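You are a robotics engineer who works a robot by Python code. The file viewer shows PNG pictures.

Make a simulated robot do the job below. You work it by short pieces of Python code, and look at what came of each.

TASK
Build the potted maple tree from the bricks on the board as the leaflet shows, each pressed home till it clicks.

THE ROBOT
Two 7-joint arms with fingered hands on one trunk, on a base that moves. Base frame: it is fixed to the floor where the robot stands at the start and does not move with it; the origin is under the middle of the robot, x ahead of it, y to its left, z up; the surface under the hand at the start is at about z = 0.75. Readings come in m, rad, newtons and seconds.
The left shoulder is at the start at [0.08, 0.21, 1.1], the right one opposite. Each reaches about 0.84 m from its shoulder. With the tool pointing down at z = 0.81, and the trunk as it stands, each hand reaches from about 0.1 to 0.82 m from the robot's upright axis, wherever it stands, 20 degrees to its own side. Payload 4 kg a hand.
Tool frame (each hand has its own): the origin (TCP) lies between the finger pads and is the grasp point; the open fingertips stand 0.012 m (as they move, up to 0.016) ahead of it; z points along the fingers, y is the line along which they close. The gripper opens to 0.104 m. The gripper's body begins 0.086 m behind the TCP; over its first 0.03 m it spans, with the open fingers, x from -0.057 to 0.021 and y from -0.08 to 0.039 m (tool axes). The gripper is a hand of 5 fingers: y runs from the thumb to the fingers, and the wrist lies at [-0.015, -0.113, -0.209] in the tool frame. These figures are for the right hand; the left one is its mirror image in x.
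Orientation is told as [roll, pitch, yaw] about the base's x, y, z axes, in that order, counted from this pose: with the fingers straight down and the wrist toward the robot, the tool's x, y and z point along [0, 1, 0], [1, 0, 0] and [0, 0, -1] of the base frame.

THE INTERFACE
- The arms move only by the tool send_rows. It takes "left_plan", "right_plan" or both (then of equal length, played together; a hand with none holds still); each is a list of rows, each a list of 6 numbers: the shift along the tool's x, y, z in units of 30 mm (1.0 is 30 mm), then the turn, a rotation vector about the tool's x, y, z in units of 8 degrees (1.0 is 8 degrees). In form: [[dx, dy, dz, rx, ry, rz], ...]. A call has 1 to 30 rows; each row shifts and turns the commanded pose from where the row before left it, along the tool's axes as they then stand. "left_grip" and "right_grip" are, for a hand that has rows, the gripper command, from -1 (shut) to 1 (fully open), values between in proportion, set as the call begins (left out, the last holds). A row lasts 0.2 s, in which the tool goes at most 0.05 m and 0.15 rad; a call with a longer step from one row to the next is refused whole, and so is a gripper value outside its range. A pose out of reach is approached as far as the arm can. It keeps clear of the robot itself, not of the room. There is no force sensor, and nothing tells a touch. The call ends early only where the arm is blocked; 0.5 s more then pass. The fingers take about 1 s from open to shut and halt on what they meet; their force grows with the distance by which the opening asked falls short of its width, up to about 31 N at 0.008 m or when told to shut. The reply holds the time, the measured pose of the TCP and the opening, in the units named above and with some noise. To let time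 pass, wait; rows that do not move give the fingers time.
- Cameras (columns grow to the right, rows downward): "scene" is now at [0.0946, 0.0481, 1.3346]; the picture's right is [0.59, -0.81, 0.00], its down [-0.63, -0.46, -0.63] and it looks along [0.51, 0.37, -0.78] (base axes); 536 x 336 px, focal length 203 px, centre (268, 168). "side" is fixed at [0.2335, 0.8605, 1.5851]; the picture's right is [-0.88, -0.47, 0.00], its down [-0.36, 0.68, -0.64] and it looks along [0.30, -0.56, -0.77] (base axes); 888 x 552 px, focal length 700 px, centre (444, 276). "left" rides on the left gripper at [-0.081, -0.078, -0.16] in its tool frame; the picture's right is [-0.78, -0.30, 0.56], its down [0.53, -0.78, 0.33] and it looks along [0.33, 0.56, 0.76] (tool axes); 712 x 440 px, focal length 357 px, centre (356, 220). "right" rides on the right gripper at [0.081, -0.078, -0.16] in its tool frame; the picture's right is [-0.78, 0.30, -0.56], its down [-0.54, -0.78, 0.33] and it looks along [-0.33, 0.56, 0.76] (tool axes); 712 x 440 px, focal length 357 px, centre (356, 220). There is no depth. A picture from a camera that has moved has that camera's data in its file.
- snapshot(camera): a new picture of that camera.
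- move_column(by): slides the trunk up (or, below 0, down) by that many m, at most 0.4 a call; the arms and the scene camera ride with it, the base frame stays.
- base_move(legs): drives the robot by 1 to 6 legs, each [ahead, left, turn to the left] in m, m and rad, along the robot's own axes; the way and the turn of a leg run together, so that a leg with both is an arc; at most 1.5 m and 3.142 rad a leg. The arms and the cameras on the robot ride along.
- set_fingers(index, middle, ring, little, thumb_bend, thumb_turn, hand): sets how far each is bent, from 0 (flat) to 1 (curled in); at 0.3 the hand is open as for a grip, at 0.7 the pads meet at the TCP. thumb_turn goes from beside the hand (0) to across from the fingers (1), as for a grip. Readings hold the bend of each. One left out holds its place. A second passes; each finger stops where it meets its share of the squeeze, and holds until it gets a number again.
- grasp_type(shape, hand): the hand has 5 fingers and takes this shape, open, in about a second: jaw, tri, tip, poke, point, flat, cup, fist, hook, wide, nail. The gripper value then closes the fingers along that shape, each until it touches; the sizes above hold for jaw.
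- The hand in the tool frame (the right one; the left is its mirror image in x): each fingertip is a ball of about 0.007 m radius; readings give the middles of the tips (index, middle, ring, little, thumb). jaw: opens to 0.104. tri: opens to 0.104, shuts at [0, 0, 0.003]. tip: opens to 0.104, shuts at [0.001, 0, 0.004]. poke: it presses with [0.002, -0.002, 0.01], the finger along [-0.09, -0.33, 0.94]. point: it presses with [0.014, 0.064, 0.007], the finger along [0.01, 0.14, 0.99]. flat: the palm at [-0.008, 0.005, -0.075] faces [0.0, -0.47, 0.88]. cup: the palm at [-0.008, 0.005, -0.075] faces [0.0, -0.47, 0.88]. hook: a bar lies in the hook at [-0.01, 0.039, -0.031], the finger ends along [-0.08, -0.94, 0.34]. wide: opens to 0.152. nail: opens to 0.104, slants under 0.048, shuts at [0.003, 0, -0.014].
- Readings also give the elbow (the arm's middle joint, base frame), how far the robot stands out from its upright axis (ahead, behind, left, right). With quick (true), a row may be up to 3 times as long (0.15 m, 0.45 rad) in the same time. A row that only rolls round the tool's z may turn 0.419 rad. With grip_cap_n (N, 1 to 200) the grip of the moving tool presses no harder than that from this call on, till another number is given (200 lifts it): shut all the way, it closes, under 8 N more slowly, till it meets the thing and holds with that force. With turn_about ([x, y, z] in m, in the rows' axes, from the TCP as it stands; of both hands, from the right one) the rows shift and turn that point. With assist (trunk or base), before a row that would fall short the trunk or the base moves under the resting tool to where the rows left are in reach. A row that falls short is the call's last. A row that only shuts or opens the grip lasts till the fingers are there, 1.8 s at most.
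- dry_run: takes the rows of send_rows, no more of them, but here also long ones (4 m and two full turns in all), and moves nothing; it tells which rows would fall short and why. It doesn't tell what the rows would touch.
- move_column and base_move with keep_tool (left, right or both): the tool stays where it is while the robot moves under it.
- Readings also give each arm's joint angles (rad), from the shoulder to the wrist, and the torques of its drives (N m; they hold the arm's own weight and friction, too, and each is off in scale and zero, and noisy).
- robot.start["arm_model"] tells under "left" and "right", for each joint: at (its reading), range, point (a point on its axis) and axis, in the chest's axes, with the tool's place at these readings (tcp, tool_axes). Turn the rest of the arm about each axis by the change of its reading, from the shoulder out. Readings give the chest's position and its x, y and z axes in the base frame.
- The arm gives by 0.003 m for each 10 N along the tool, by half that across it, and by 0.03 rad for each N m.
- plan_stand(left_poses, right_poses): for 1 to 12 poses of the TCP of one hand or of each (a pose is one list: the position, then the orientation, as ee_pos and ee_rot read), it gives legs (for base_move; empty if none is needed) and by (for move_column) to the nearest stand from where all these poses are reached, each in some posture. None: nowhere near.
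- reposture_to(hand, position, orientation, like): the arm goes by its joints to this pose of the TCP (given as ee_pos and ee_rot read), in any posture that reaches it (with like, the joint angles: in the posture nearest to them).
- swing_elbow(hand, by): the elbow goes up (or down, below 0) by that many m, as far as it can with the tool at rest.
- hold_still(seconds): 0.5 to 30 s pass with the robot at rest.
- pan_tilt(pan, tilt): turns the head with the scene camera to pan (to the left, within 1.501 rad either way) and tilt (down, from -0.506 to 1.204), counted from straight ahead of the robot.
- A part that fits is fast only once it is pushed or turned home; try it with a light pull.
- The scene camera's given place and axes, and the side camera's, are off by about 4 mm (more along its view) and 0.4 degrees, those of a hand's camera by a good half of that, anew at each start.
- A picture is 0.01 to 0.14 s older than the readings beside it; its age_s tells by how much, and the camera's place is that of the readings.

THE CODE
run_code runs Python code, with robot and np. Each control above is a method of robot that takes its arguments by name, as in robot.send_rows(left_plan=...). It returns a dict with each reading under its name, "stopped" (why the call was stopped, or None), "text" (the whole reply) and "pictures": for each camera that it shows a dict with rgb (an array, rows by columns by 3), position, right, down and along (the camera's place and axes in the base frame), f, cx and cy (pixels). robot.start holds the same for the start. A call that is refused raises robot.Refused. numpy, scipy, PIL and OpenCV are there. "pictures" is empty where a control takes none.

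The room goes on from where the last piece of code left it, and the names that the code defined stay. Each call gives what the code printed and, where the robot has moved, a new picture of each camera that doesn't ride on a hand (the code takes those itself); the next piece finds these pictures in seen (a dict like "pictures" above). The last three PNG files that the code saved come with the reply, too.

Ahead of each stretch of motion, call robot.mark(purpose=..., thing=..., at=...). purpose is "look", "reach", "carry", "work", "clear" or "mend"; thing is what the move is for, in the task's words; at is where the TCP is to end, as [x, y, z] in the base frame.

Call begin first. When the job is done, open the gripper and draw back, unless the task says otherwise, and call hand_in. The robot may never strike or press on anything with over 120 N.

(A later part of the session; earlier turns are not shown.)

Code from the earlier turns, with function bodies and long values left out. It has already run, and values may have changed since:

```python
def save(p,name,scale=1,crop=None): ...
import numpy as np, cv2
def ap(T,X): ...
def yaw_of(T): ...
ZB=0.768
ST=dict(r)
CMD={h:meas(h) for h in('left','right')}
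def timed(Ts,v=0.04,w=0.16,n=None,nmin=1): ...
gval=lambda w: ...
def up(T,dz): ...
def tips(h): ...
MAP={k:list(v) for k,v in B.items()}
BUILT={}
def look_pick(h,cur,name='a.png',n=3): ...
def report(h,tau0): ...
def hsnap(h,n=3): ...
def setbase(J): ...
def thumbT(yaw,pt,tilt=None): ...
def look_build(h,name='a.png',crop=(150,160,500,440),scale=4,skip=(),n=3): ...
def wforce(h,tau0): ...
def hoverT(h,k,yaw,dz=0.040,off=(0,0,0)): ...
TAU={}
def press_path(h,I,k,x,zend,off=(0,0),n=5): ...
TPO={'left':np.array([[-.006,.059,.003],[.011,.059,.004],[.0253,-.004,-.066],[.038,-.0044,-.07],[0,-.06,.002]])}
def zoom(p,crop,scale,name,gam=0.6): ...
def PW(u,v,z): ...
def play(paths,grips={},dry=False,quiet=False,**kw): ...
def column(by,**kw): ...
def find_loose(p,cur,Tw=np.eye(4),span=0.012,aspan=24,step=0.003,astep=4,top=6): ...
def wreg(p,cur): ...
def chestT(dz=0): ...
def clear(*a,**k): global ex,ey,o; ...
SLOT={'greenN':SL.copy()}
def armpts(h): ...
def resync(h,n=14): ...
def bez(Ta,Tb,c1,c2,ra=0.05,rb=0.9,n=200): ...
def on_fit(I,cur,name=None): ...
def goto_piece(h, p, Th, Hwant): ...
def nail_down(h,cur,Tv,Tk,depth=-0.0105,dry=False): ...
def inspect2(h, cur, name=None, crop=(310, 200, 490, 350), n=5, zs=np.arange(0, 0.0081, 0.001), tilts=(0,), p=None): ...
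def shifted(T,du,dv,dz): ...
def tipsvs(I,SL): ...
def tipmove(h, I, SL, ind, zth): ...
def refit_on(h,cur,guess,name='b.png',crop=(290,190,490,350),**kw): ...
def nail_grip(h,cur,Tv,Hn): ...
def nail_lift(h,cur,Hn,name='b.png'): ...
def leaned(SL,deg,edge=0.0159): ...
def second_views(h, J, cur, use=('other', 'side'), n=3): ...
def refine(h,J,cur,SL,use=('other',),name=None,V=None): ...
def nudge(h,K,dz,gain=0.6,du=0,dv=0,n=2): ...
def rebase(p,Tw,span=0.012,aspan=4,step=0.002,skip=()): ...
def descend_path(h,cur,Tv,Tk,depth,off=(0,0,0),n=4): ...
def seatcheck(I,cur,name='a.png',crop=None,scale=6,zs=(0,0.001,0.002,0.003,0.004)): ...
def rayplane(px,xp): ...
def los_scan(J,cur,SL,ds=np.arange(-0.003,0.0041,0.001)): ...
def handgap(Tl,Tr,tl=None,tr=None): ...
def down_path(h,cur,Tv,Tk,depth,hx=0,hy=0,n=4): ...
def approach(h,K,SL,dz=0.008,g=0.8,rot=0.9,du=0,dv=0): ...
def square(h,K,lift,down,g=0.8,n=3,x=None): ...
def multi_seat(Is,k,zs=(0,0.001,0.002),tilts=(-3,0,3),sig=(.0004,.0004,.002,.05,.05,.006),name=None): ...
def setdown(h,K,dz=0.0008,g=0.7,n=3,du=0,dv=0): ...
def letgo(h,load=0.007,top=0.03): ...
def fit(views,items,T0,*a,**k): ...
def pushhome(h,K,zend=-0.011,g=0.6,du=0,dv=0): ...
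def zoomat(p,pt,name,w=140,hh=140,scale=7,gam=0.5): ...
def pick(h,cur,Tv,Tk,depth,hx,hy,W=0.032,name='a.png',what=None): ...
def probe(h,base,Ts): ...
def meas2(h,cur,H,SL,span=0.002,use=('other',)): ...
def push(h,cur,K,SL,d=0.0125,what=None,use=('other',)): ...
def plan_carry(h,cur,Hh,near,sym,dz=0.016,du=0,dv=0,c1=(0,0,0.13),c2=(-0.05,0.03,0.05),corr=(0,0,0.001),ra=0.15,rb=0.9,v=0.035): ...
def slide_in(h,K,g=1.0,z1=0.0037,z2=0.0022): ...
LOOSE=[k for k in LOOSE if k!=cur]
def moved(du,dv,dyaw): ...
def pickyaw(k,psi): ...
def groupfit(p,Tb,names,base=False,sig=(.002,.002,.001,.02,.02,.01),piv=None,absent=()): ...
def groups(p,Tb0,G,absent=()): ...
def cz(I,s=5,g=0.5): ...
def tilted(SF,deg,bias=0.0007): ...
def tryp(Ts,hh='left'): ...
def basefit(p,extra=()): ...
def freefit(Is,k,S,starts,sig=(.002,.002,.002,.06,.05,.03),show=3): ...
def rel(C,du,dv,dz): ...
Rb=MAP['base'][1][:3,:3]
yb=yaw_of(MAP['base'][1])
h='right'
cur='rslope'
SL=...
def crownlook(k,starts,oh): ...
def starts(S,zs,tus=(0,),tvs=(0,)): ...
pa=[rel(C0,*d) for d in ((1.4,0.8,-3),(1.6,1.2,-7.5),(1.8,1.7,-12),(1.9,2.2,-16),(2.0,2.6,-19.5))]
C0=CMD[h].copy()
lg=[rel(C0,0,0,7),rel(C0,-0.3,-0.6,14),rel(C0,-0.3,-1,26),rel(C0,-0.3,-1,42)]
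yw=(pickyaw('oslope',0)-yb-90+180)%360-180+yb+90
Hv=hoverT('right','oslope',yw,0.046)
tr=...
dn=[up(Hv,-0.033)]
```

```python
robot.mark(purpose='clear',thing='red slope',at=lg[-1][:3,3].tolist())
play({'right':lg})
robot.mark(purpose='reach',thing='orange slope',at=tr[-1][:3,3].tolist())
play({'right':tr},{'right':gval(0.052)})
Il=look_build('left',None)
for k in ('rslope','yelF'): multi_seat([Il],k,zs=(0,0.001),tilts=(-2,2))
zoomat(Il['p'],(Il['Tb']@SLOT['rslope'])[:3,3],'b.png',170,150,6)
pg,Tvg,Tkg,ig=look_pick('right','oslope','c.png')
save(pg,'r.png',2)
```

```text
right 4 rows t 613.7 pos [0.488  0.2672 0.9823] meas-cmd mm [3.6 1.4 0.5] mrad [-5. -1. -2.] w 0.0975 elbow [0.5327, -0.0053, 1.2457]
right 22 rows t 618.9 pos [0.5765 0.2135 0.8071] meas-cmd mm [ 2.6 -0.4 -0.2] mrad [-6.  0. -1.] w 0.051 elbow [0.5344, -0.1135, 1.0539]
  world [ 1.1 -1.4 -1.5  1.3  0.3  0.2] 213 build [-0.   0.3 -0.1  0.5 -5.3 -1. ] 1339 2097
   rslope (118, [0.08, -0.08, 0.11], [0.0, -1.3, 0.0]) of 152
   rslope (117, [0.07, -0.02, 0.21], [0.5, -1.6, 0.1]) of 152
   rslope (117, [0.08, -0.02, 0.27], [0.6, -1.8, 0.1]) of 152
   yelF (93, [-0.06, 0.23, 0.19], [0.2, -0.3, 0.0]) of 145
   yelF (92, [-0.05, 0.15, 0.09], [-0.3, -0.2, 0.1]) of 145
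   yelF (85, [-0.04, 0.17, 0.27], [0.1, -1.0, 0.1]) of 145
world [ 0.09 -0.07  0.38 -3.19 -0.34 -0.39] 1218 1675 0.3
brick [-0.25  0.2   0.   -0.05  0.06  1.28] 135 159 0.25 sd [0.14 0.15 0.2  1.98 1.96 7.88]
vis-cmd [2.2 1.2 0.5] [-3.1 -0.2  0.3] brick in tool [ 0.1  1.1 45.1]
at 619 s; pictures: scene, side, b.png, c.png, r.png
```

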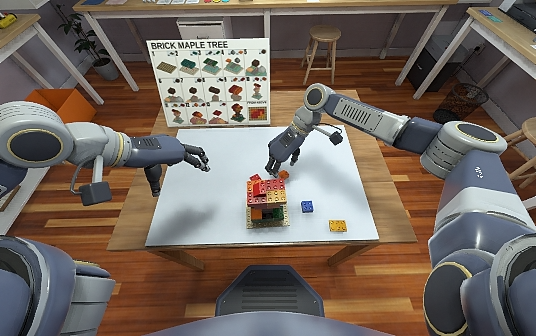

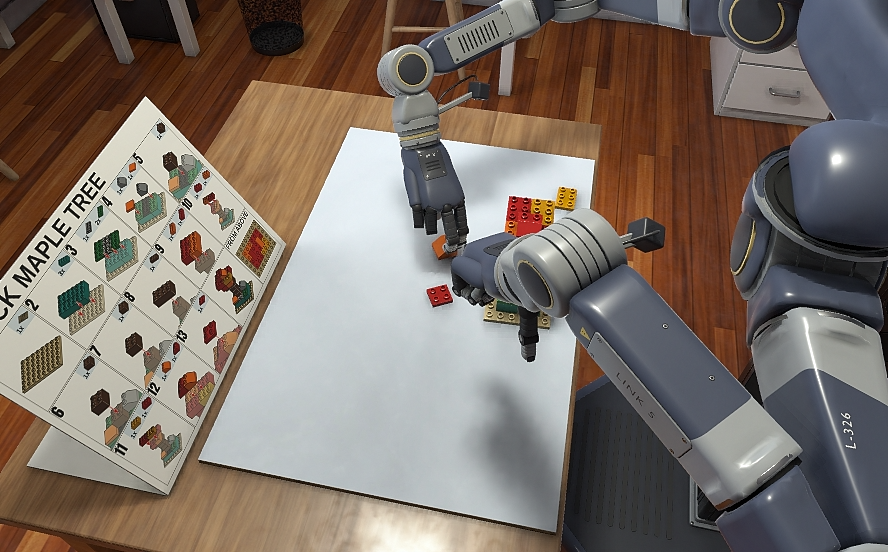

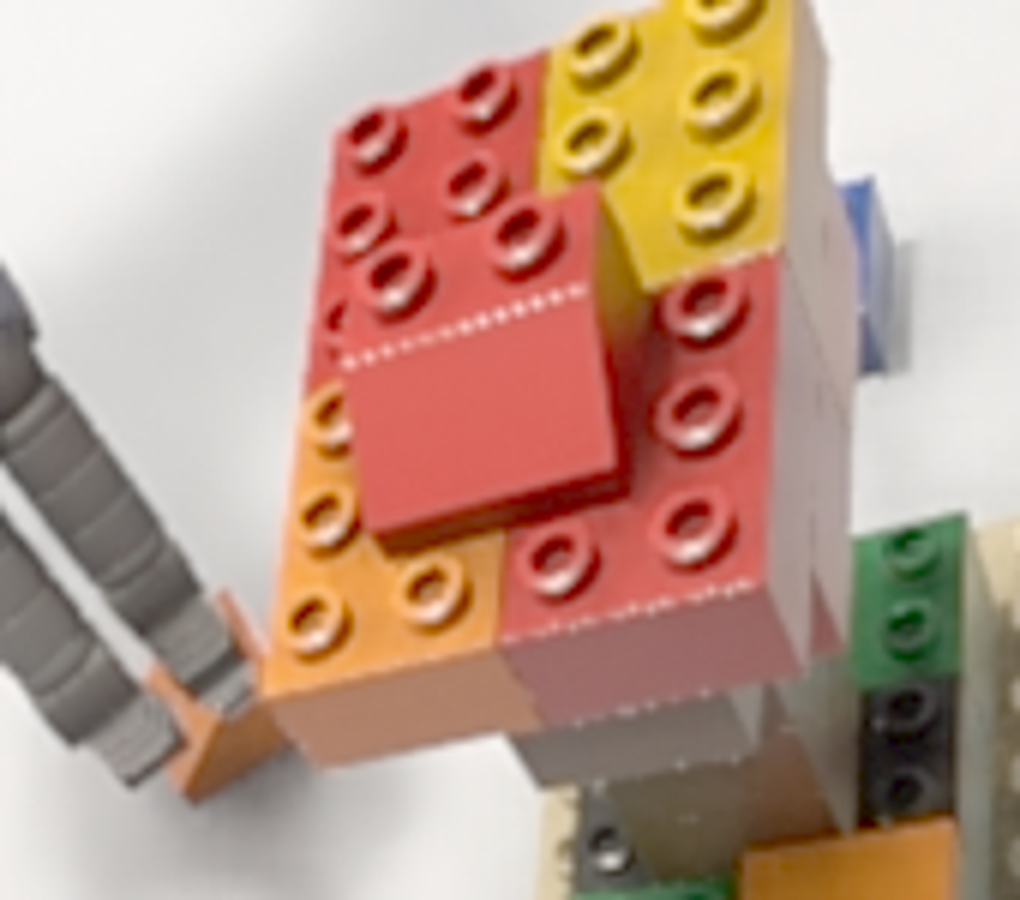

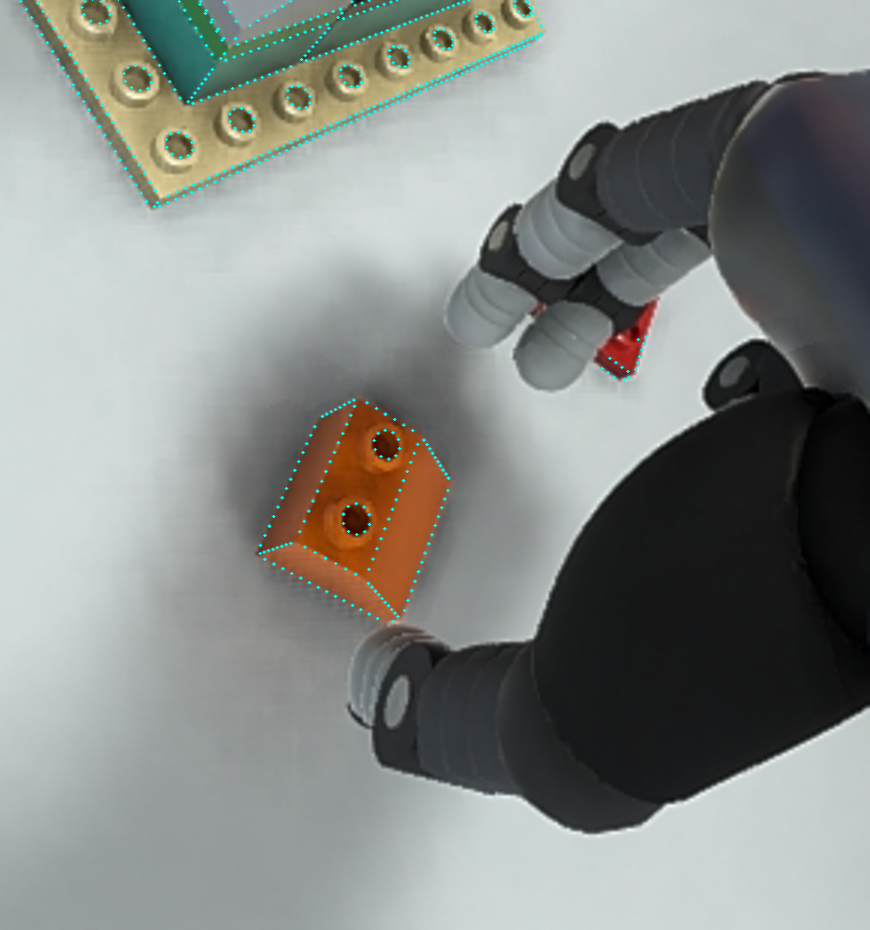

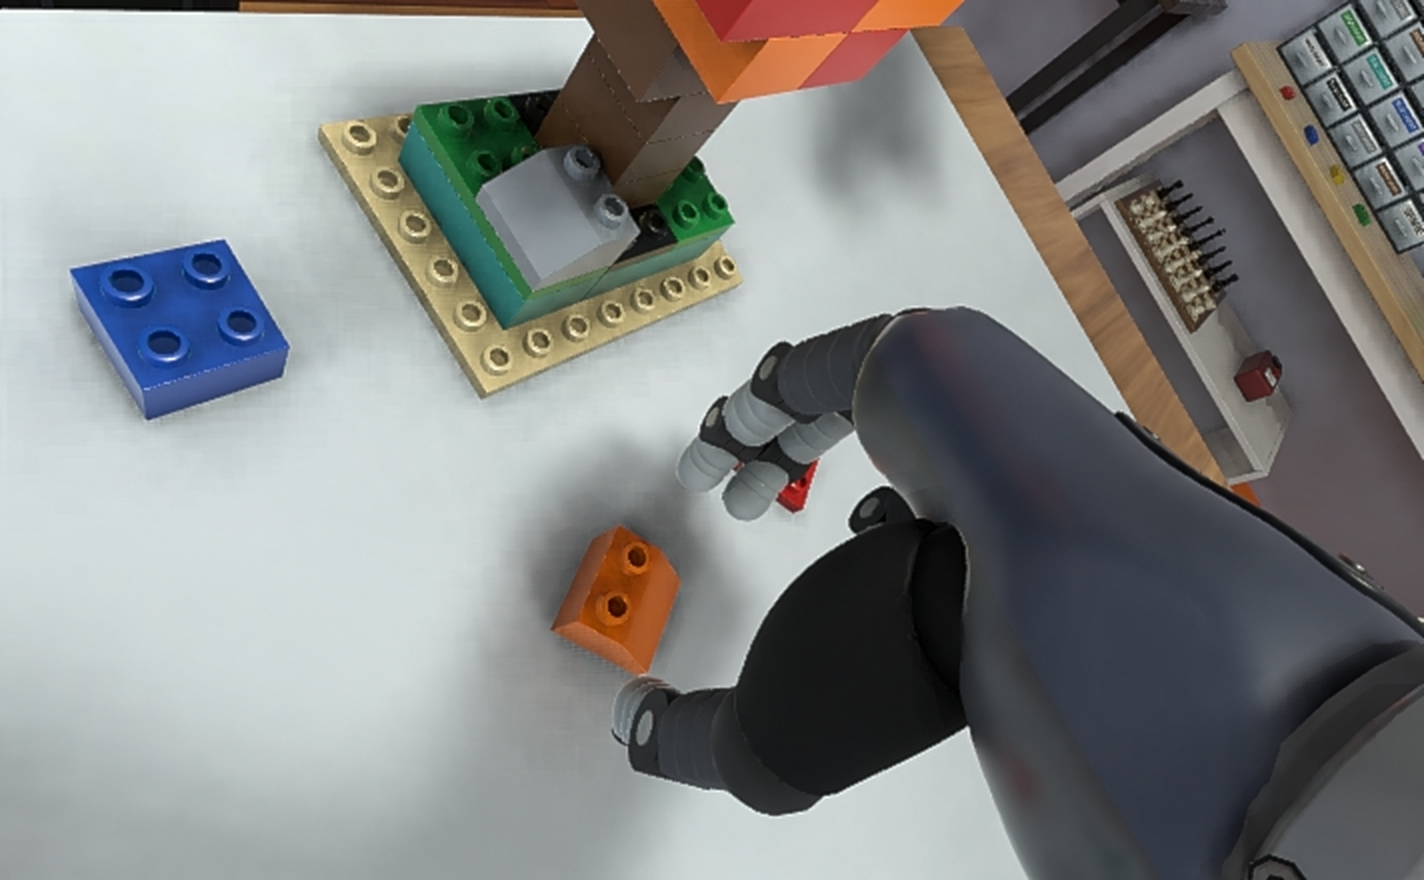

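```python
robot.mark(purpose='reach',thing='orange slope',at=np.r_[Tkg[:2,3],ZB+0.012].tolist())
HS2=pick('right','oslope',Tvg,Tkg,0.0120,-0.002,-0.0015,W=0.032,what='orange slope')
p_=hsnap('right',8);zoomat(p_,PW(0.016,0.016,0.06),'r.png',180,150,6,0.5)
```

```text
[(26.2, 'redpl', 3.0), (38.1, 'base', 3.0), (48.8, 'grey', 3.0), (50.9, 'greenF', 3.0)]
right 4 rows t 619.9 pos [0.5734 0.2135 0.7737] meas-cmd mm [ 2.8 -0.4 -0.5] mrad [-1.  4. -2.] w 0.051 elbow [0.5245, -0.1181, 1.0379]
right 2 rows t 621.4 pos [0.572  0.2139 0.7734] meas-cmd mm [ 1.4 -0.  -0.8] mrad [ 1.  3. -2.] w 0.0264 elbow [0.5245, -0.1181, 1.0379]
 w 0.0264 tips [[8.5, 20.8, 3.3], [-9.0, 20.1, 4.0], [-0.3, -21.2, 3.3]] F tool [-0.7  0.3 -0.3]
 in tool [-2.6 -1.8  9.3] over board 1.4 tilt [ 0.  -0.7] 96 129 tcp over board 10.7
right 4 rows t 622.9 pos [0.5723 0.2149 0.792 ] meas-cmd mm [ 1.7  1.  -0.2] mrad [-2.  3. -2.] w 0.0226 elbow [0.5293, -0.1157, 1.049]
 w 0.0226 tips [[9.1, 19.2, 4.2], [-8.0, 19.4, 4.1], [0.0, -21.9, 2.5]] F tool [-0.1 -0.4 -0.1]
 in tool [-2.5 -1.9 10.1] over board 18.9 tilt [-0.9 -0.1] 98 132 tcp over board 29.0
at 623 s; pictures: scene, side, a.png, r.png
```

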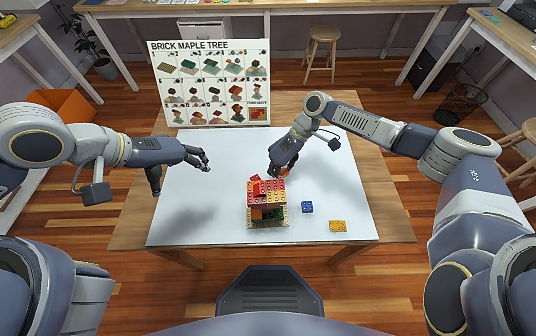

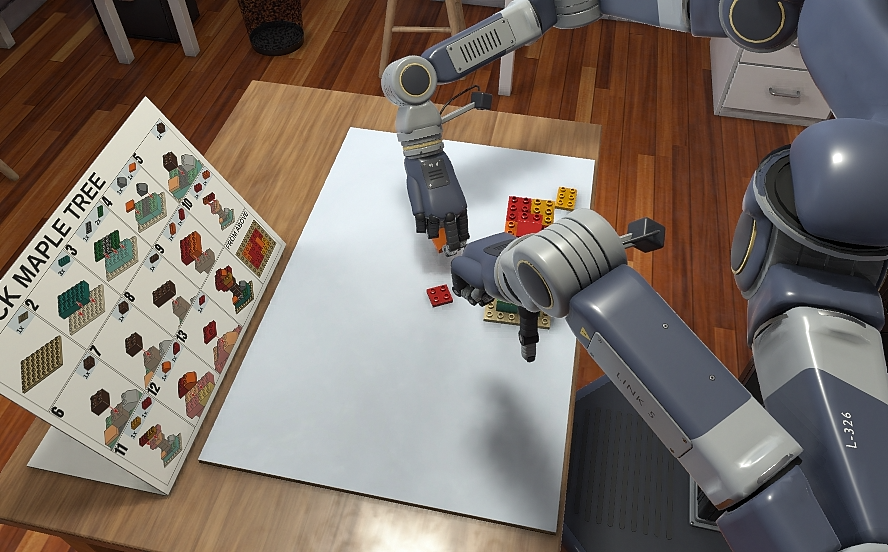

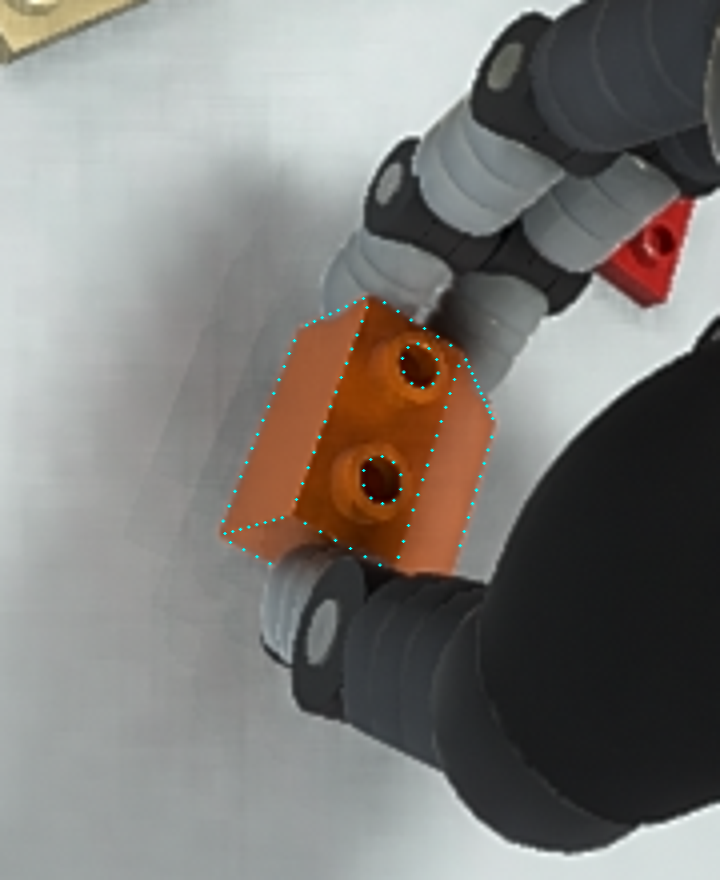

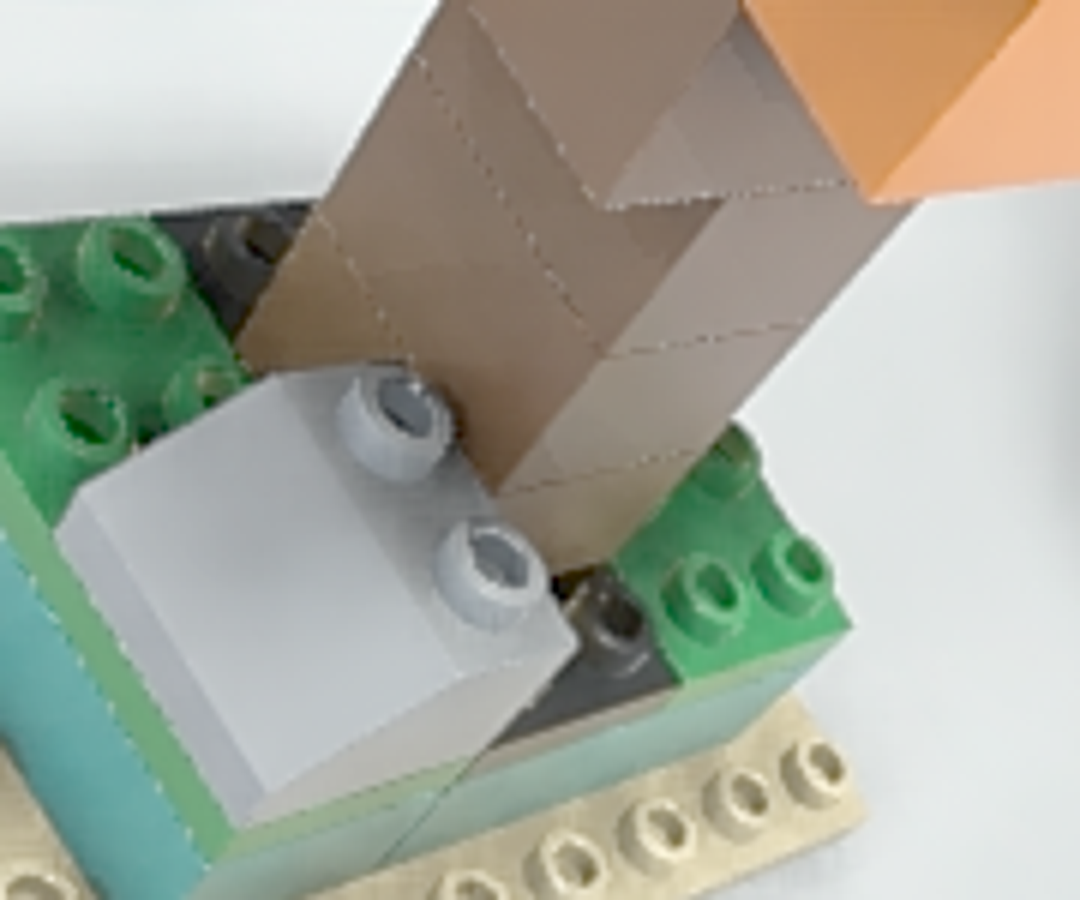

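```python
LOOSE.remove('oslope');setbase(Il);Rb=MAP['base'][1][:3,:3];yb=yaw_of(MAP['base'][1])
cur='oslope'
par,SL=plan_carry(h,cur,HS2,yb+90,360,dz=0.032,du=0.004,c1=(0.03,0.02,0.16),c2=(0.03,0.06,0.055),corr=(0.0005,0.0005,-0.001),ra=0.15,rb=0.95,v=0.035)
```

```text
22 yaw 18.5 [(10.7, 'rslope', 21.0), (27.5, 'red23N', 21.0), (28.7, 'or23', 21.0), (28.7, 'yelF', 21.0)] (82, 21, [-85.0, -85.0, -168.0, 32.0], [85.0, -85.0, -168.0, 32.0])
23 rows every row is in reach
right fingertips at the last pose, as now bent (base frame): [[0.462, 0.233, 0.905], [0.467, 0.217, 0.905], [0.45, 0.194, 0.974], [0.453, 0.183, 0.979], [0.426, 0.211, 0.906]]
at 623 s; pictures: scene, side
```

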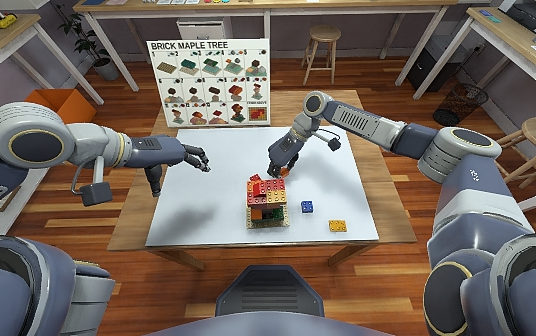

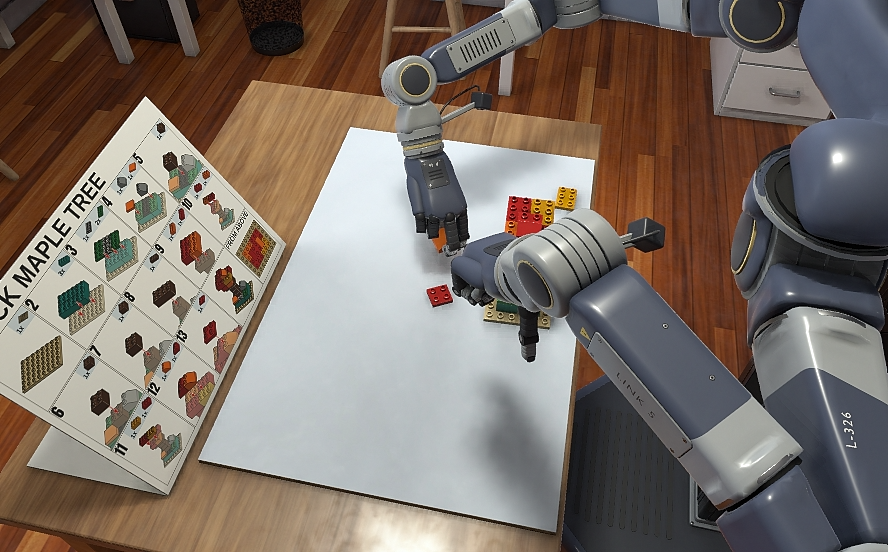

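```python
robot.mark(purpose='carry',thing='orange slope',at=par[-1][:3,3].tolist())
play({'right':par})
K=meas2(h,cur,HS2,SL,span=0.004)
zoomat(K['p'],(K['Tb']@SL)[:3,3]+[0,0,0.015],'a.png',200,170,5)
zoomat(K['V'][0],(K['Tb']@SL)[:3,3]+[0,0,-0.0],'b.png',200,170,5)
```

```text
right 22 rows t 627.8 pos [0.447  0.2166 0.955 ] meas-cmd mm [ 2.4 -1.   2. ] mrad [-5. -0. -3.] w 0.0234 elbow [0.5417, -0.0482, 1.2281]
  world [-1.09 -0.32  0.28  0.55  0.74 -1.41] 170 231 0.24 sd [0.7  0.78 0.56 3.27 3.59 1.95]
  build [ 0.09 -0.   -0.26  1.74 -4.92  1.75] 1095 1663 0.3 sd [0.07 0.08 0.23 0.66 0.6  1.04]
  held [ 0.47 -0.02  0.1  -8.53 -5.58 -9.64] 101 129 0.23 sd [ 0.48  0.52  0.9  12.84  8.31  9.99]
  in tool [-3. -2. 10.] [-0.49 -0.32 -0.55]
held vs seat (u,v,z mm; deg): [ 7.61  0.51 34.78] [-0.76 -0.38 -0.79]
   other [ 1.3 -1.1 -1.6 -0.6  0.8 -0.6] 1185 build [ 0.  -0.  -0.  -0.   0.   0.2] 1025 1641
   [(-3, 101), (-2, 105), (-1, 120), (0, 120), (1, 122), (2, 121), (3, 119), (4, 99)]
  multi 122 151 sd [ 0.22  0.24  0.35 10.82  7.99  9.3 ] in tool [-3.4 -1.6 10.7]
held vs seat (u,v,z mm; deg): [ 8.    0.84 34.1 ] [-0.71 -0.51 -0.72]
  =>  [ 7.87  0.73 34.32] [-0.73 -0.47 -0.74] meas-cmd [ 2.4 -1.   2. ]
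at 628 s; pictures: scene, side, a.png, b.png
```

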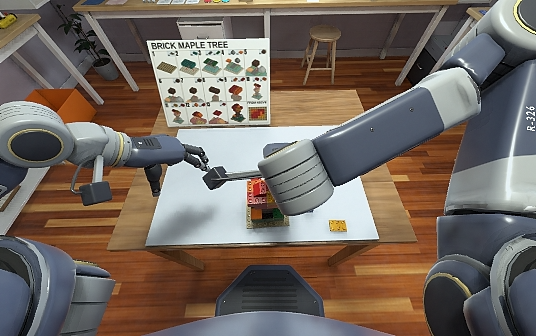

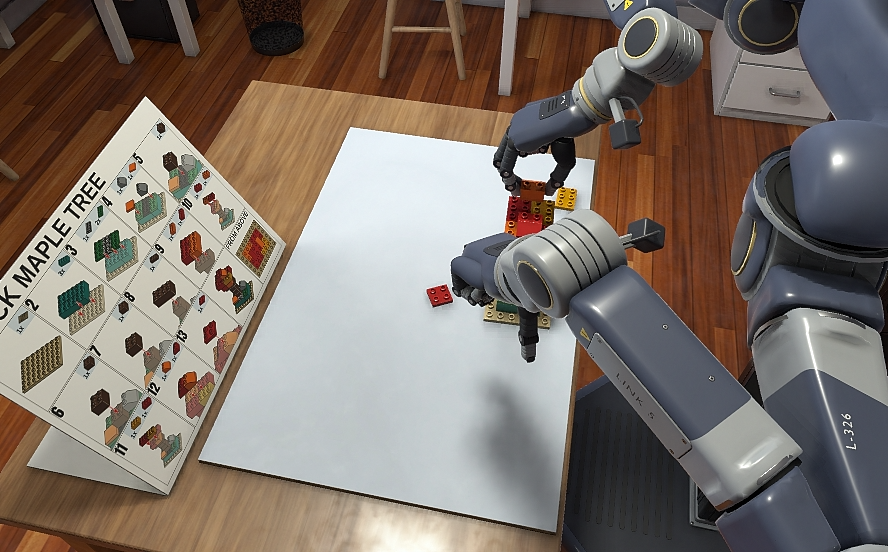

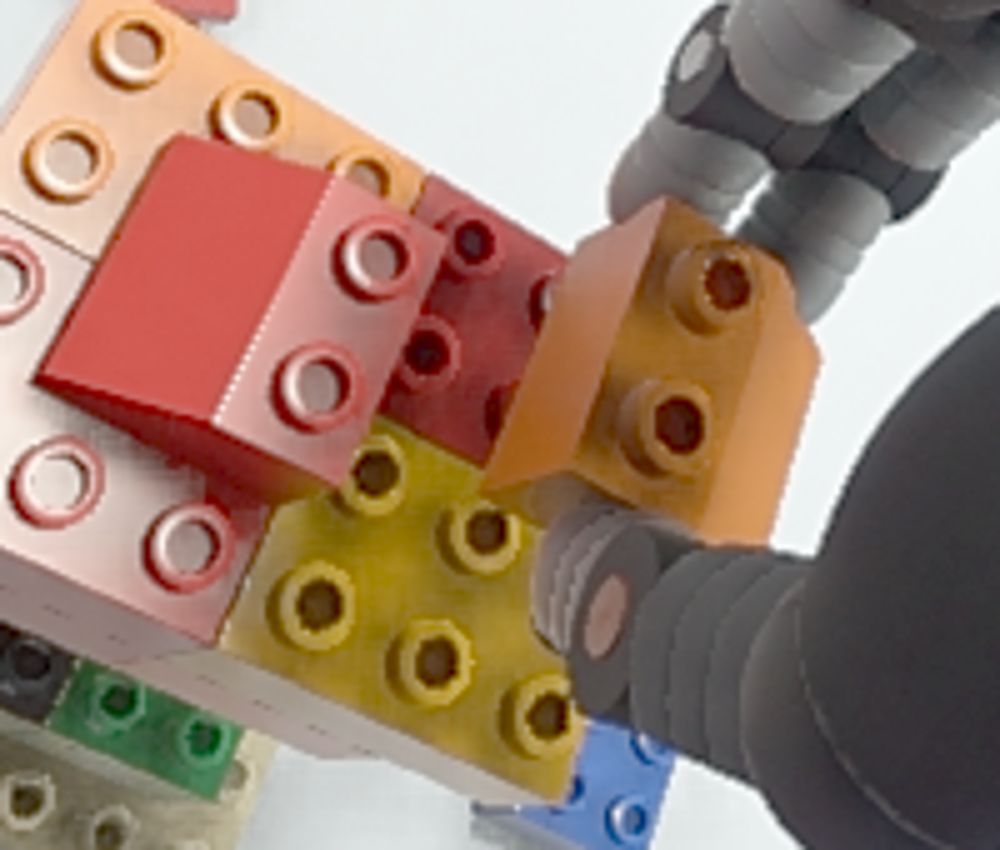

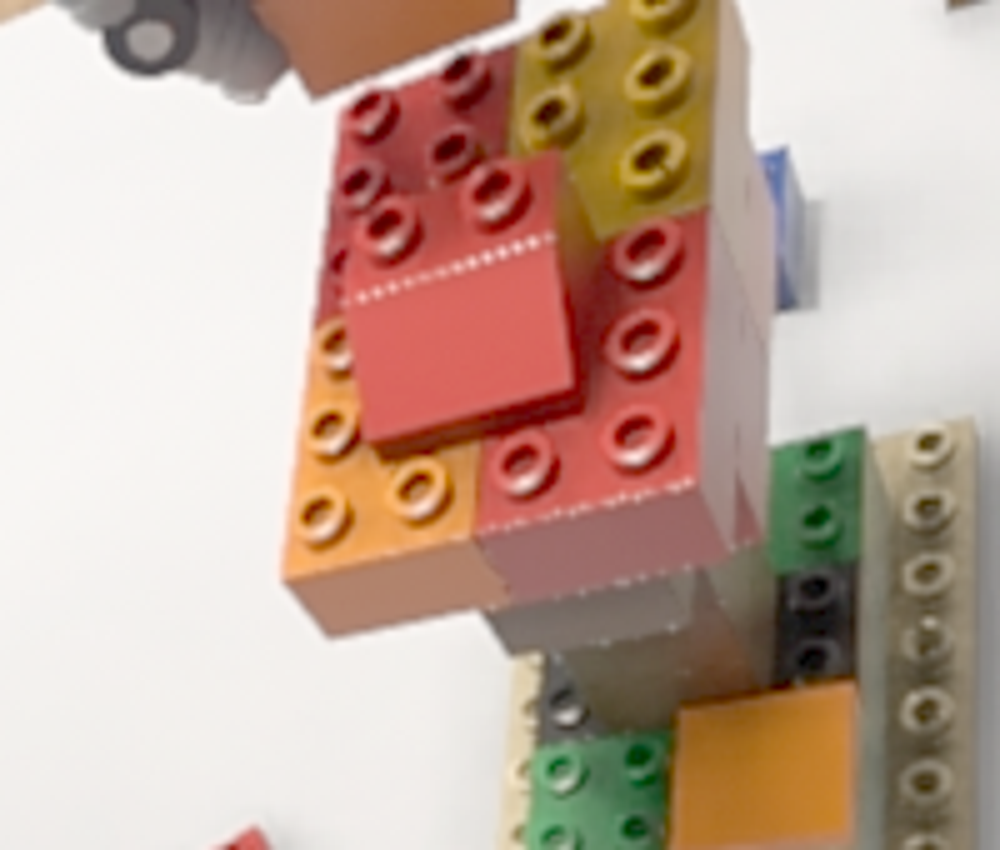

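```python
pa=approach(h,K,SL,dz=0.007,g=0.8,rot=0.8,du=0.0028)
robot.mark(purpose='carry',thing='orange slope',at=pa[-1][:3,3].tolist())
play({h:pa}); TAU[h]=ST[h+'_joint torques']
K=meas2(h,cur,K['H'],SL)
```

```text
right 3 rows t 628.9 pos [0.4447 0.2203 0.9254] meas-cmd mm [ 2.2 -0.8 -0.5] mrad [-7.  3. -3.] w 0.0234 elbow [0.5445, -0.0322, 1.2115]
  world [-0.01  1.9  -0.62  2.12  0.24 -0.57] 145 198 0.22 sd [0.62 0.73 0.56 3.34 3.66 2.17]
  build [-0.01  0.12 -0.38  1.7  -6.31  1.23] 1058 1603 0.3 sd [0.06 0.08 0.2  0.64 0.58 1.  ]
  held [-0.09  0.06  0.27  7.06 -4.85  5.71] 76 111 0.21 sd [ 0.68  0.7   1.2  15.18 11.31 12.99]
  in tool [-3.3 -1.5 10.4] [ 0.4  -0.28  0.33]
held vs seat (u,v,z mm; deg): [2.87 1.18 5.19] [ 0.13 -0.36  0.15]
   other [ 1.4 -1.5 -1.8  1.2  1.  -0.2] 1098 build [ 0.  -0.  -0.   0.   0.   0.1] 942 1461
   [(-3, 132), (-2, 137), (-1, 144), (0, 143), (1, 141), (2, 140), (3, 133), (4, 108)]
  multi 144 220 sd [ 0.26  0.26  0.34 11.54  8.35 11.75] in tool [-3.1 -1.6 10.2]
held vs seat (u,v,z mm; deg): [2.65 1.07 5.42] [ 0.19 -0.16  0.16]
  =>  [2.73 1.1  5.34] [ 0.17 -0.23  0.15] meas-cmd [ 2.2 -0.8 -0.5]
at 629 s; pictures: scene, side
```

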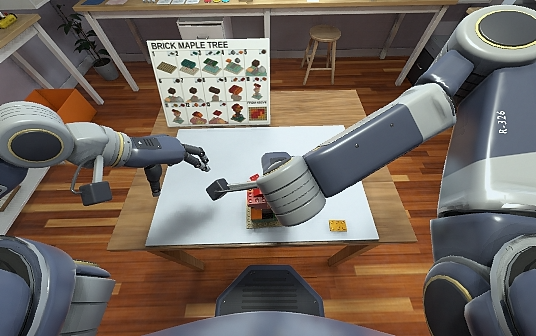

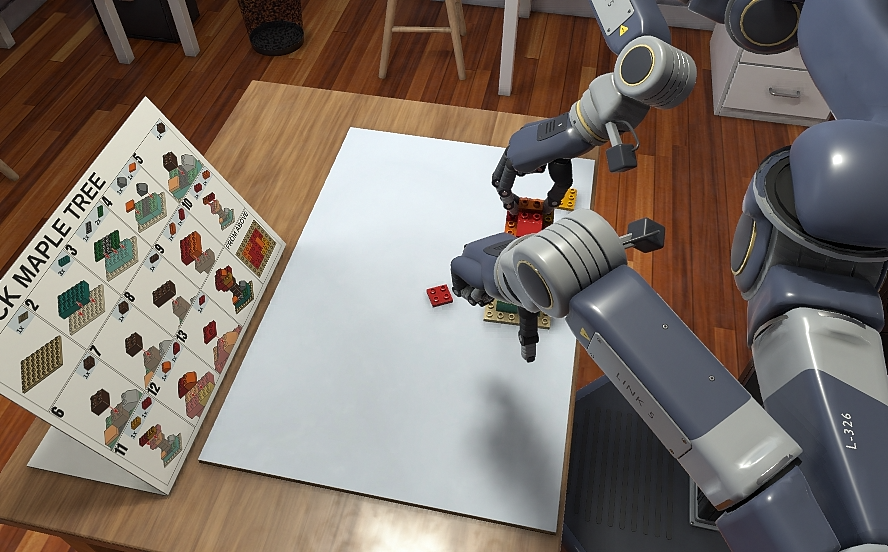

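```python
pa=setdown(h,K,dz=0.0051,g=0.9,n=2)
robot.mark(purpose='carry',thing='orange slope',at=pa[-1][:3,3].tolist())
play({h:pa})
K=meas2(h,cur,K['H'],SL)
```

```text
right 2 rows t 629.5 pos [0.443  0.223  0.9254] meas-cmd mm [ 2.2 -0.1 -0.2] mrad [-7.  3. -1.] w 0.0234 elbow [0.5429, -0.0251, 1.2096]
  world [ 0.02  0.72 -0.06  1.26 -0.18 -1.59] 141 201 0.18 sd [0.62 0.72 0.54 3.33 3.64 2.11]
  build [ 0.07 -0.05 -0.3   0.77 -6.29  2.09] 1063 1592 0.31 sd [0.06 0.08 0.21 0.66 0.59 1.02]
  held [ 0.1  -0.02 -0.04 -3.55 -2.15 -0.39] 75 102 0.22 sd [ 0.69  0.7   1.22 15.43 11.33 14.39]
  in tool [-3.3 -1.6 10.2] [-0.2  -0.12 -0.02]
held vs seat (u,v,z mm; deg): [-0.8  -0.13  5.38] [ 0.01 -0.27  0.18]
   other [ 1.4 -1.4 -1.7  1.   0.5 -0.5] 1081 build [ 0.  -0.  -0.   0.  -0.   0.1] 921 1460
   [(-3, 111), (-2, 103), (-1, 140), (0, 144), (1, 140), (2, 139), (3, 137), (4, 110)]
  multi 144 211 sd [ 0.26  0.26  0.35 11.97  8.08 12.79] in tool [-3.6 -1.3 10.9]
held vs seat (u,v,z mm; deg): [-0.45  0.24  4.73] [ 0.15 -0.39  0.23]
  =>  [-0.57  0.12  4.94] [ 0.1  -0.35  0.22] meas-cmd [ 2.2 -0.1 -0.2]
at 630 s; pictures: scene, side
```

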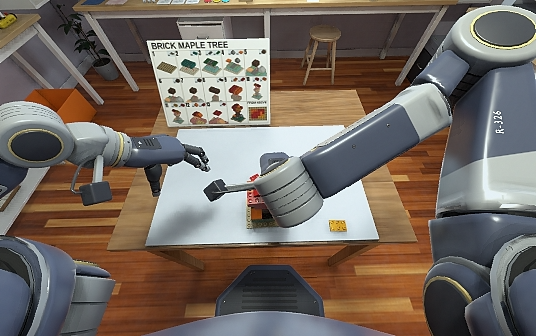

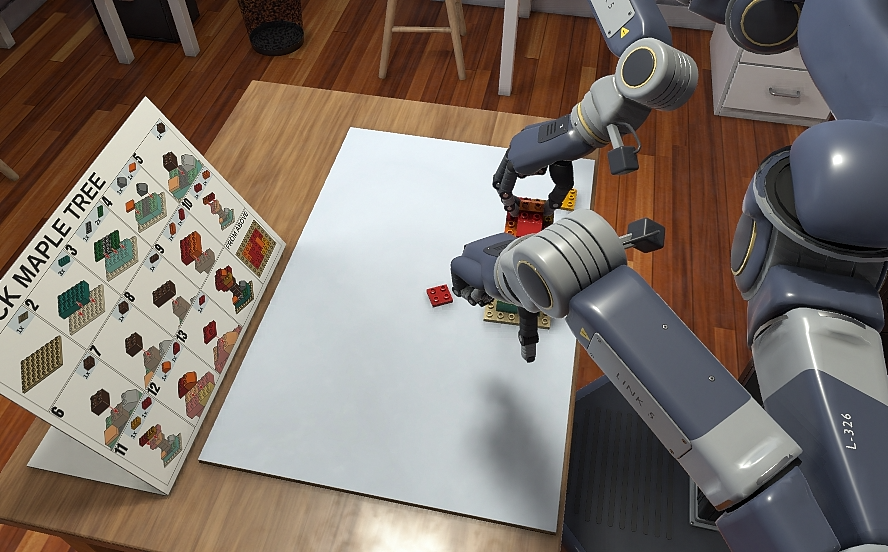

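```python
pa=nudge(h,K,0.0015,gain=0.5,du=-0.0002,n=2)
robot.mark(purpose='carry',thing='orange slope',at=pa[-1][:3,3].tolist())
play({h:pa})
K=meas2(h,cur,K['H'],SL);report(h,TAU[h])
zoomat(K['p'],(K['Tb']@SL)[:3,3]+[0,0,0.015],'a.png',150,130,7)
zoomat(K['V'][0],(K['Tb']@SL)[:3,3]+[0,0,0.0],'b.png',150,130,7)
```

```text
right 2 rows t 630.3 pos [0.4419 0.2232 0.9244] meas-cmd mm [1.1 0.3 2.2] mrad [-6.  2. -1.] w 0.0234 elbow [0.5466, -0.0264, 1.208]
  world [-1.63  1.34 -1.27  2.16  1.11 -2.55] 144 194 0.18 sd [0.61 0.72 0.54 3.33 3.64 2.1 ]
  build [-0.04  0.11 -0.19 -0.88 -7.57  0.74] 1072 1610 0.31 sd [0.07 0.07 0.21 0.66 0.58 1.02]
  held [  0.12  -0.06   0.21  -0.07 -10.65   2.05] 77 106 0.25 sd [ 0.7   0.71  1.25 15.69 11.56 14.11]
  in tool [-3.8 -1.3 10.7] [-0.   -0.61  0.12]
held vs seat (u,v,z mm; deg): [0.03 0.08 3.94] [ 0.17 -0.99  0.35]
   other [ 1.2 -1.8 -2.   2.8 -1.1 -0.1] 1069 build [ 0.  -0.  -0.   0.  -0.1 -0.4] 917 1481
   [(-3, 113), (-2, 136), (-1, 139), (0, 140), (1, 139), (2, 133), (3, 112), (4, 106)]
  multi 140 209 sd [ 0.25  0.26  0.35 12.32  8.04 12.84] in tool [-3.9 -1.2 10.8]
held vs seat (u,v,z mm; deg): [0.14 0.23 3.78] [ 0.28 -1.07  0.35]
  =>  [0.1  0.18 3.83] [ 0.24 -1.04  0.35] meas-cmd [1.1 0.3 2.2]
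 w 0.0234 tips [[7.9, 19.3, 3.6], [-9.2, 19.2, 4.2], [-0.9, -19.9, 3.6]] F tool [ 0.3 -0.3 -1.1]
at 630 s; pictures: scene, side, a.png, b.png
```

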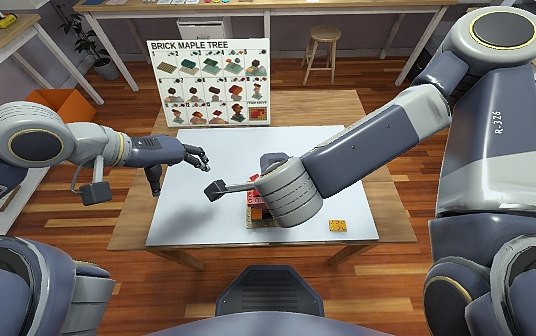

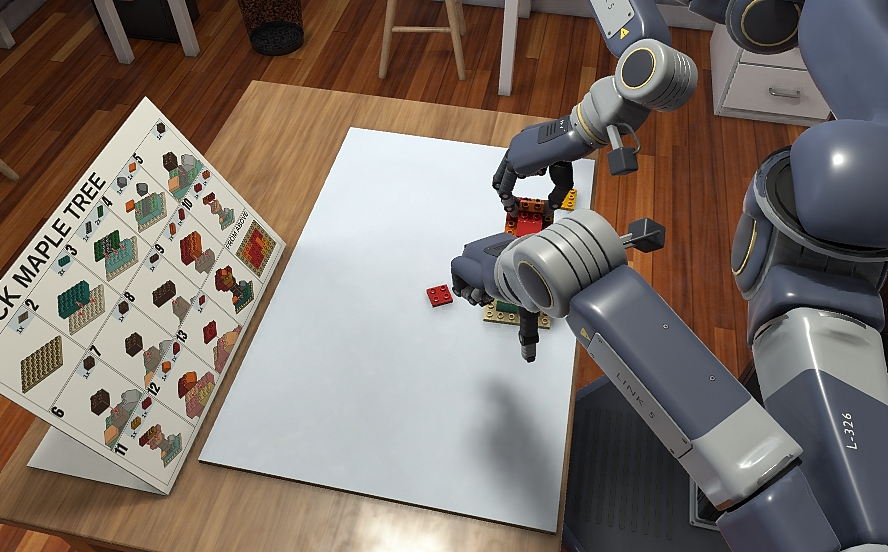

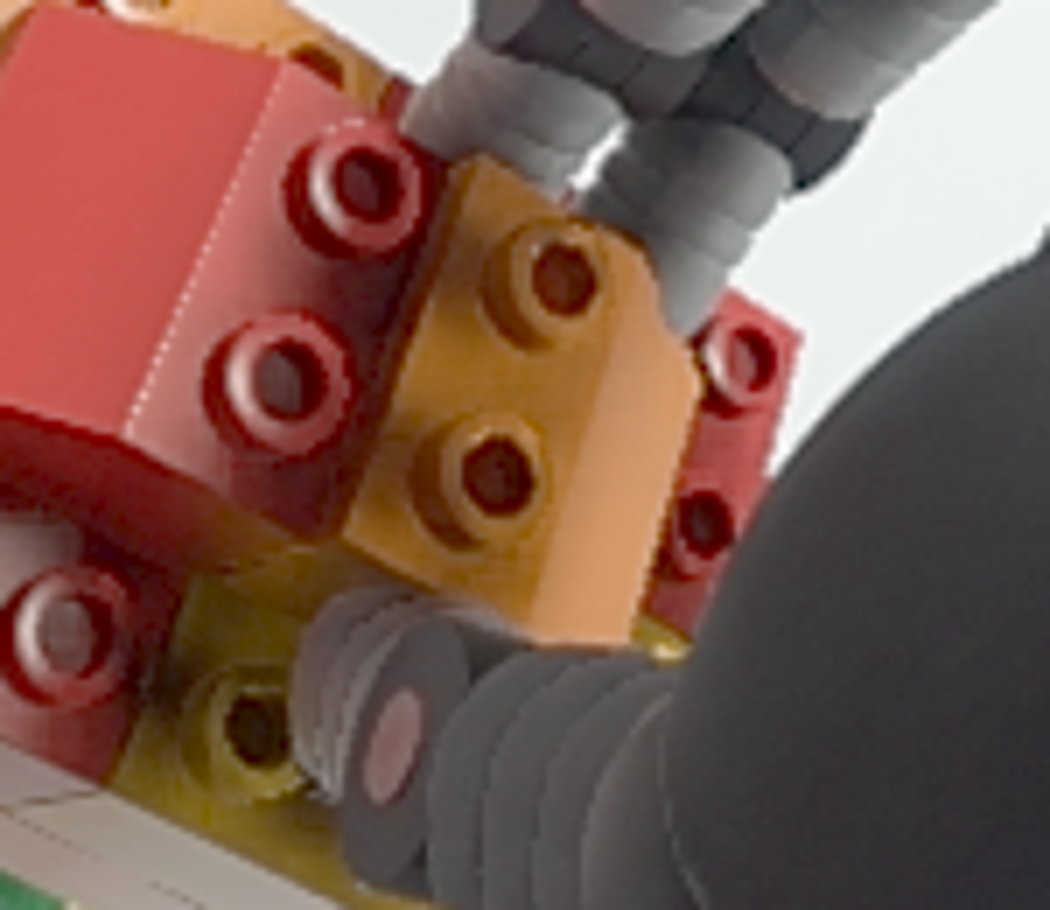

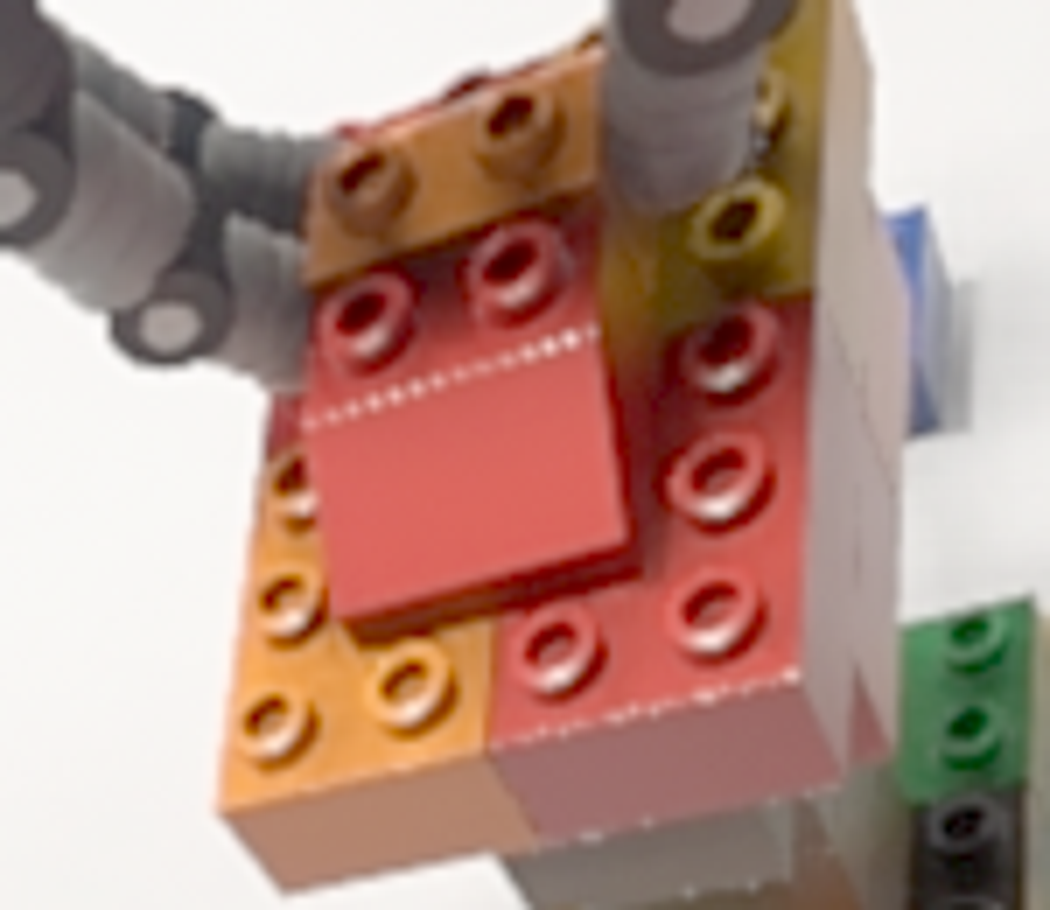

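```python
C0=CMD[h].copy()
pa=[rel(C0,0.2,0,-2),rel(C0,0.4,0,-4)]
robot.mark(purpose='work',thing='orange slope',at=pa[-1][:3,3].tolist())
play({h:pa})
K=meas2(h,cur,K['H'],SL);report(h,TAU[h])
BUILT[cur]=SL.copy()
lg=letgo(h,0.005,0.014)[:4]
G=thumbT(yb+90,ap(MAP['base'][1],SL[:3,3]+[-0.0012,-0.001,0.0192+0.003+0.016]));G[:3,3]-=(K['Tv'][:3,3]-CMD[h][:3,3])*np.array([.5,.5,0])
pa=timed(bez(lg[-1],G,lg[-1][:3,3]+[0,0,0.04],G[:3,3]+Rb@np.array([0,-0.022,0.016]),0.15,0.95),v=0.02,w=0.12)
LOOSEON=[cur]
print(len(pa),clear(h,pa,tp=TPO[h] if isinstance(TPO,dict) else TPO),handgap([CMD['left']]*len(pa),pa))
play({h:lg+pa+[up(G,-0.032)]},dry=True)
```

```text
right 2 rows t 630.9 pos [0.4426 0.2234 0.9232] meas-cmd mm [1.7 0.8 5. ] mrad [-3. -1. -1.] w 0.0231 elbow [0.5456, -0.0254, 1.2118]
  world [-0.9   0.69  1.32  0.85  0.08 -0.72] 149 200 0.19 sd [0.61 0.72 0.53 3.32 3.64 2.08]
  build [ 0.11 -0.1  -0.17  1.63 -5.92  2.57] 1049 1597 0.31 sd [0.06 0.08 0.2  0.67 0.58 1.03]
  held [ -0.15  -0.05   0.34   9.39 -14.02   2.15] 73 101 0.21 sd [ 0.68  0.7   1.25 16.1  11.5  14.28]
  in tool [-3.9 -1.1 10.5] [ 0.54 -0.8   0.12]
held vs seat (u,v,z mm; deg): [0.23 0.57 2.76] [ 1.05 -1.79  0.46]
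   other [ 1.4 -1.4 -0.8  0.4  1.2 -0.4] 1048 build [-0.  -0.  -0.   0.   0.  -0.2] 904 1484
   [(-3, 139), (-2, 151), (-1, 147), (0, 150), (1, 148), (2, 130), (3, 118), (4, 109)]
  multi 151 213 sd [ 0.25  0.24  0.34 11.52  7.47 12.43] in tool [-3.5 -1.5  9.7]
held vs seat (u,v,z mm; deg): [-0.21  0.16  3.49] [ 0.81 -1.81  0.43]
  =>  [-0.06  0.29  3.24] [ 0.89 -1.81  0.44] meas-cmd [1.7 0.8 5. ]
 w 0.0231 tips [[9.1, 19.0, 4.1], [-8.8, 18.6, 3.2], [-0.4, -21.5, 2.4]] F tool [ 0.7 -0.6 -9.5]
8 [(7.4, 'oslope', 7.0), (14.1, 'rslope', 7.0), (26.6, 'yelF', 7.0), (26.8, 'red23N', 7.0)] (79, 1, [-85.0, -85.0, -168.0, 32.0], [85.0, -85.0, -168.0, 32.0])
13 rows every row is in reach
right fingertips at the last pose, as now bent (base frame): [[0.511, 0.253, 0.937], [0.516, 0.236, 0.938], [0.482, 0.207, 0.996], [0.484, 0.195, 1.0], [0.477, 0.232, 0.926]]
at 631 s; pictures: scene, side
```

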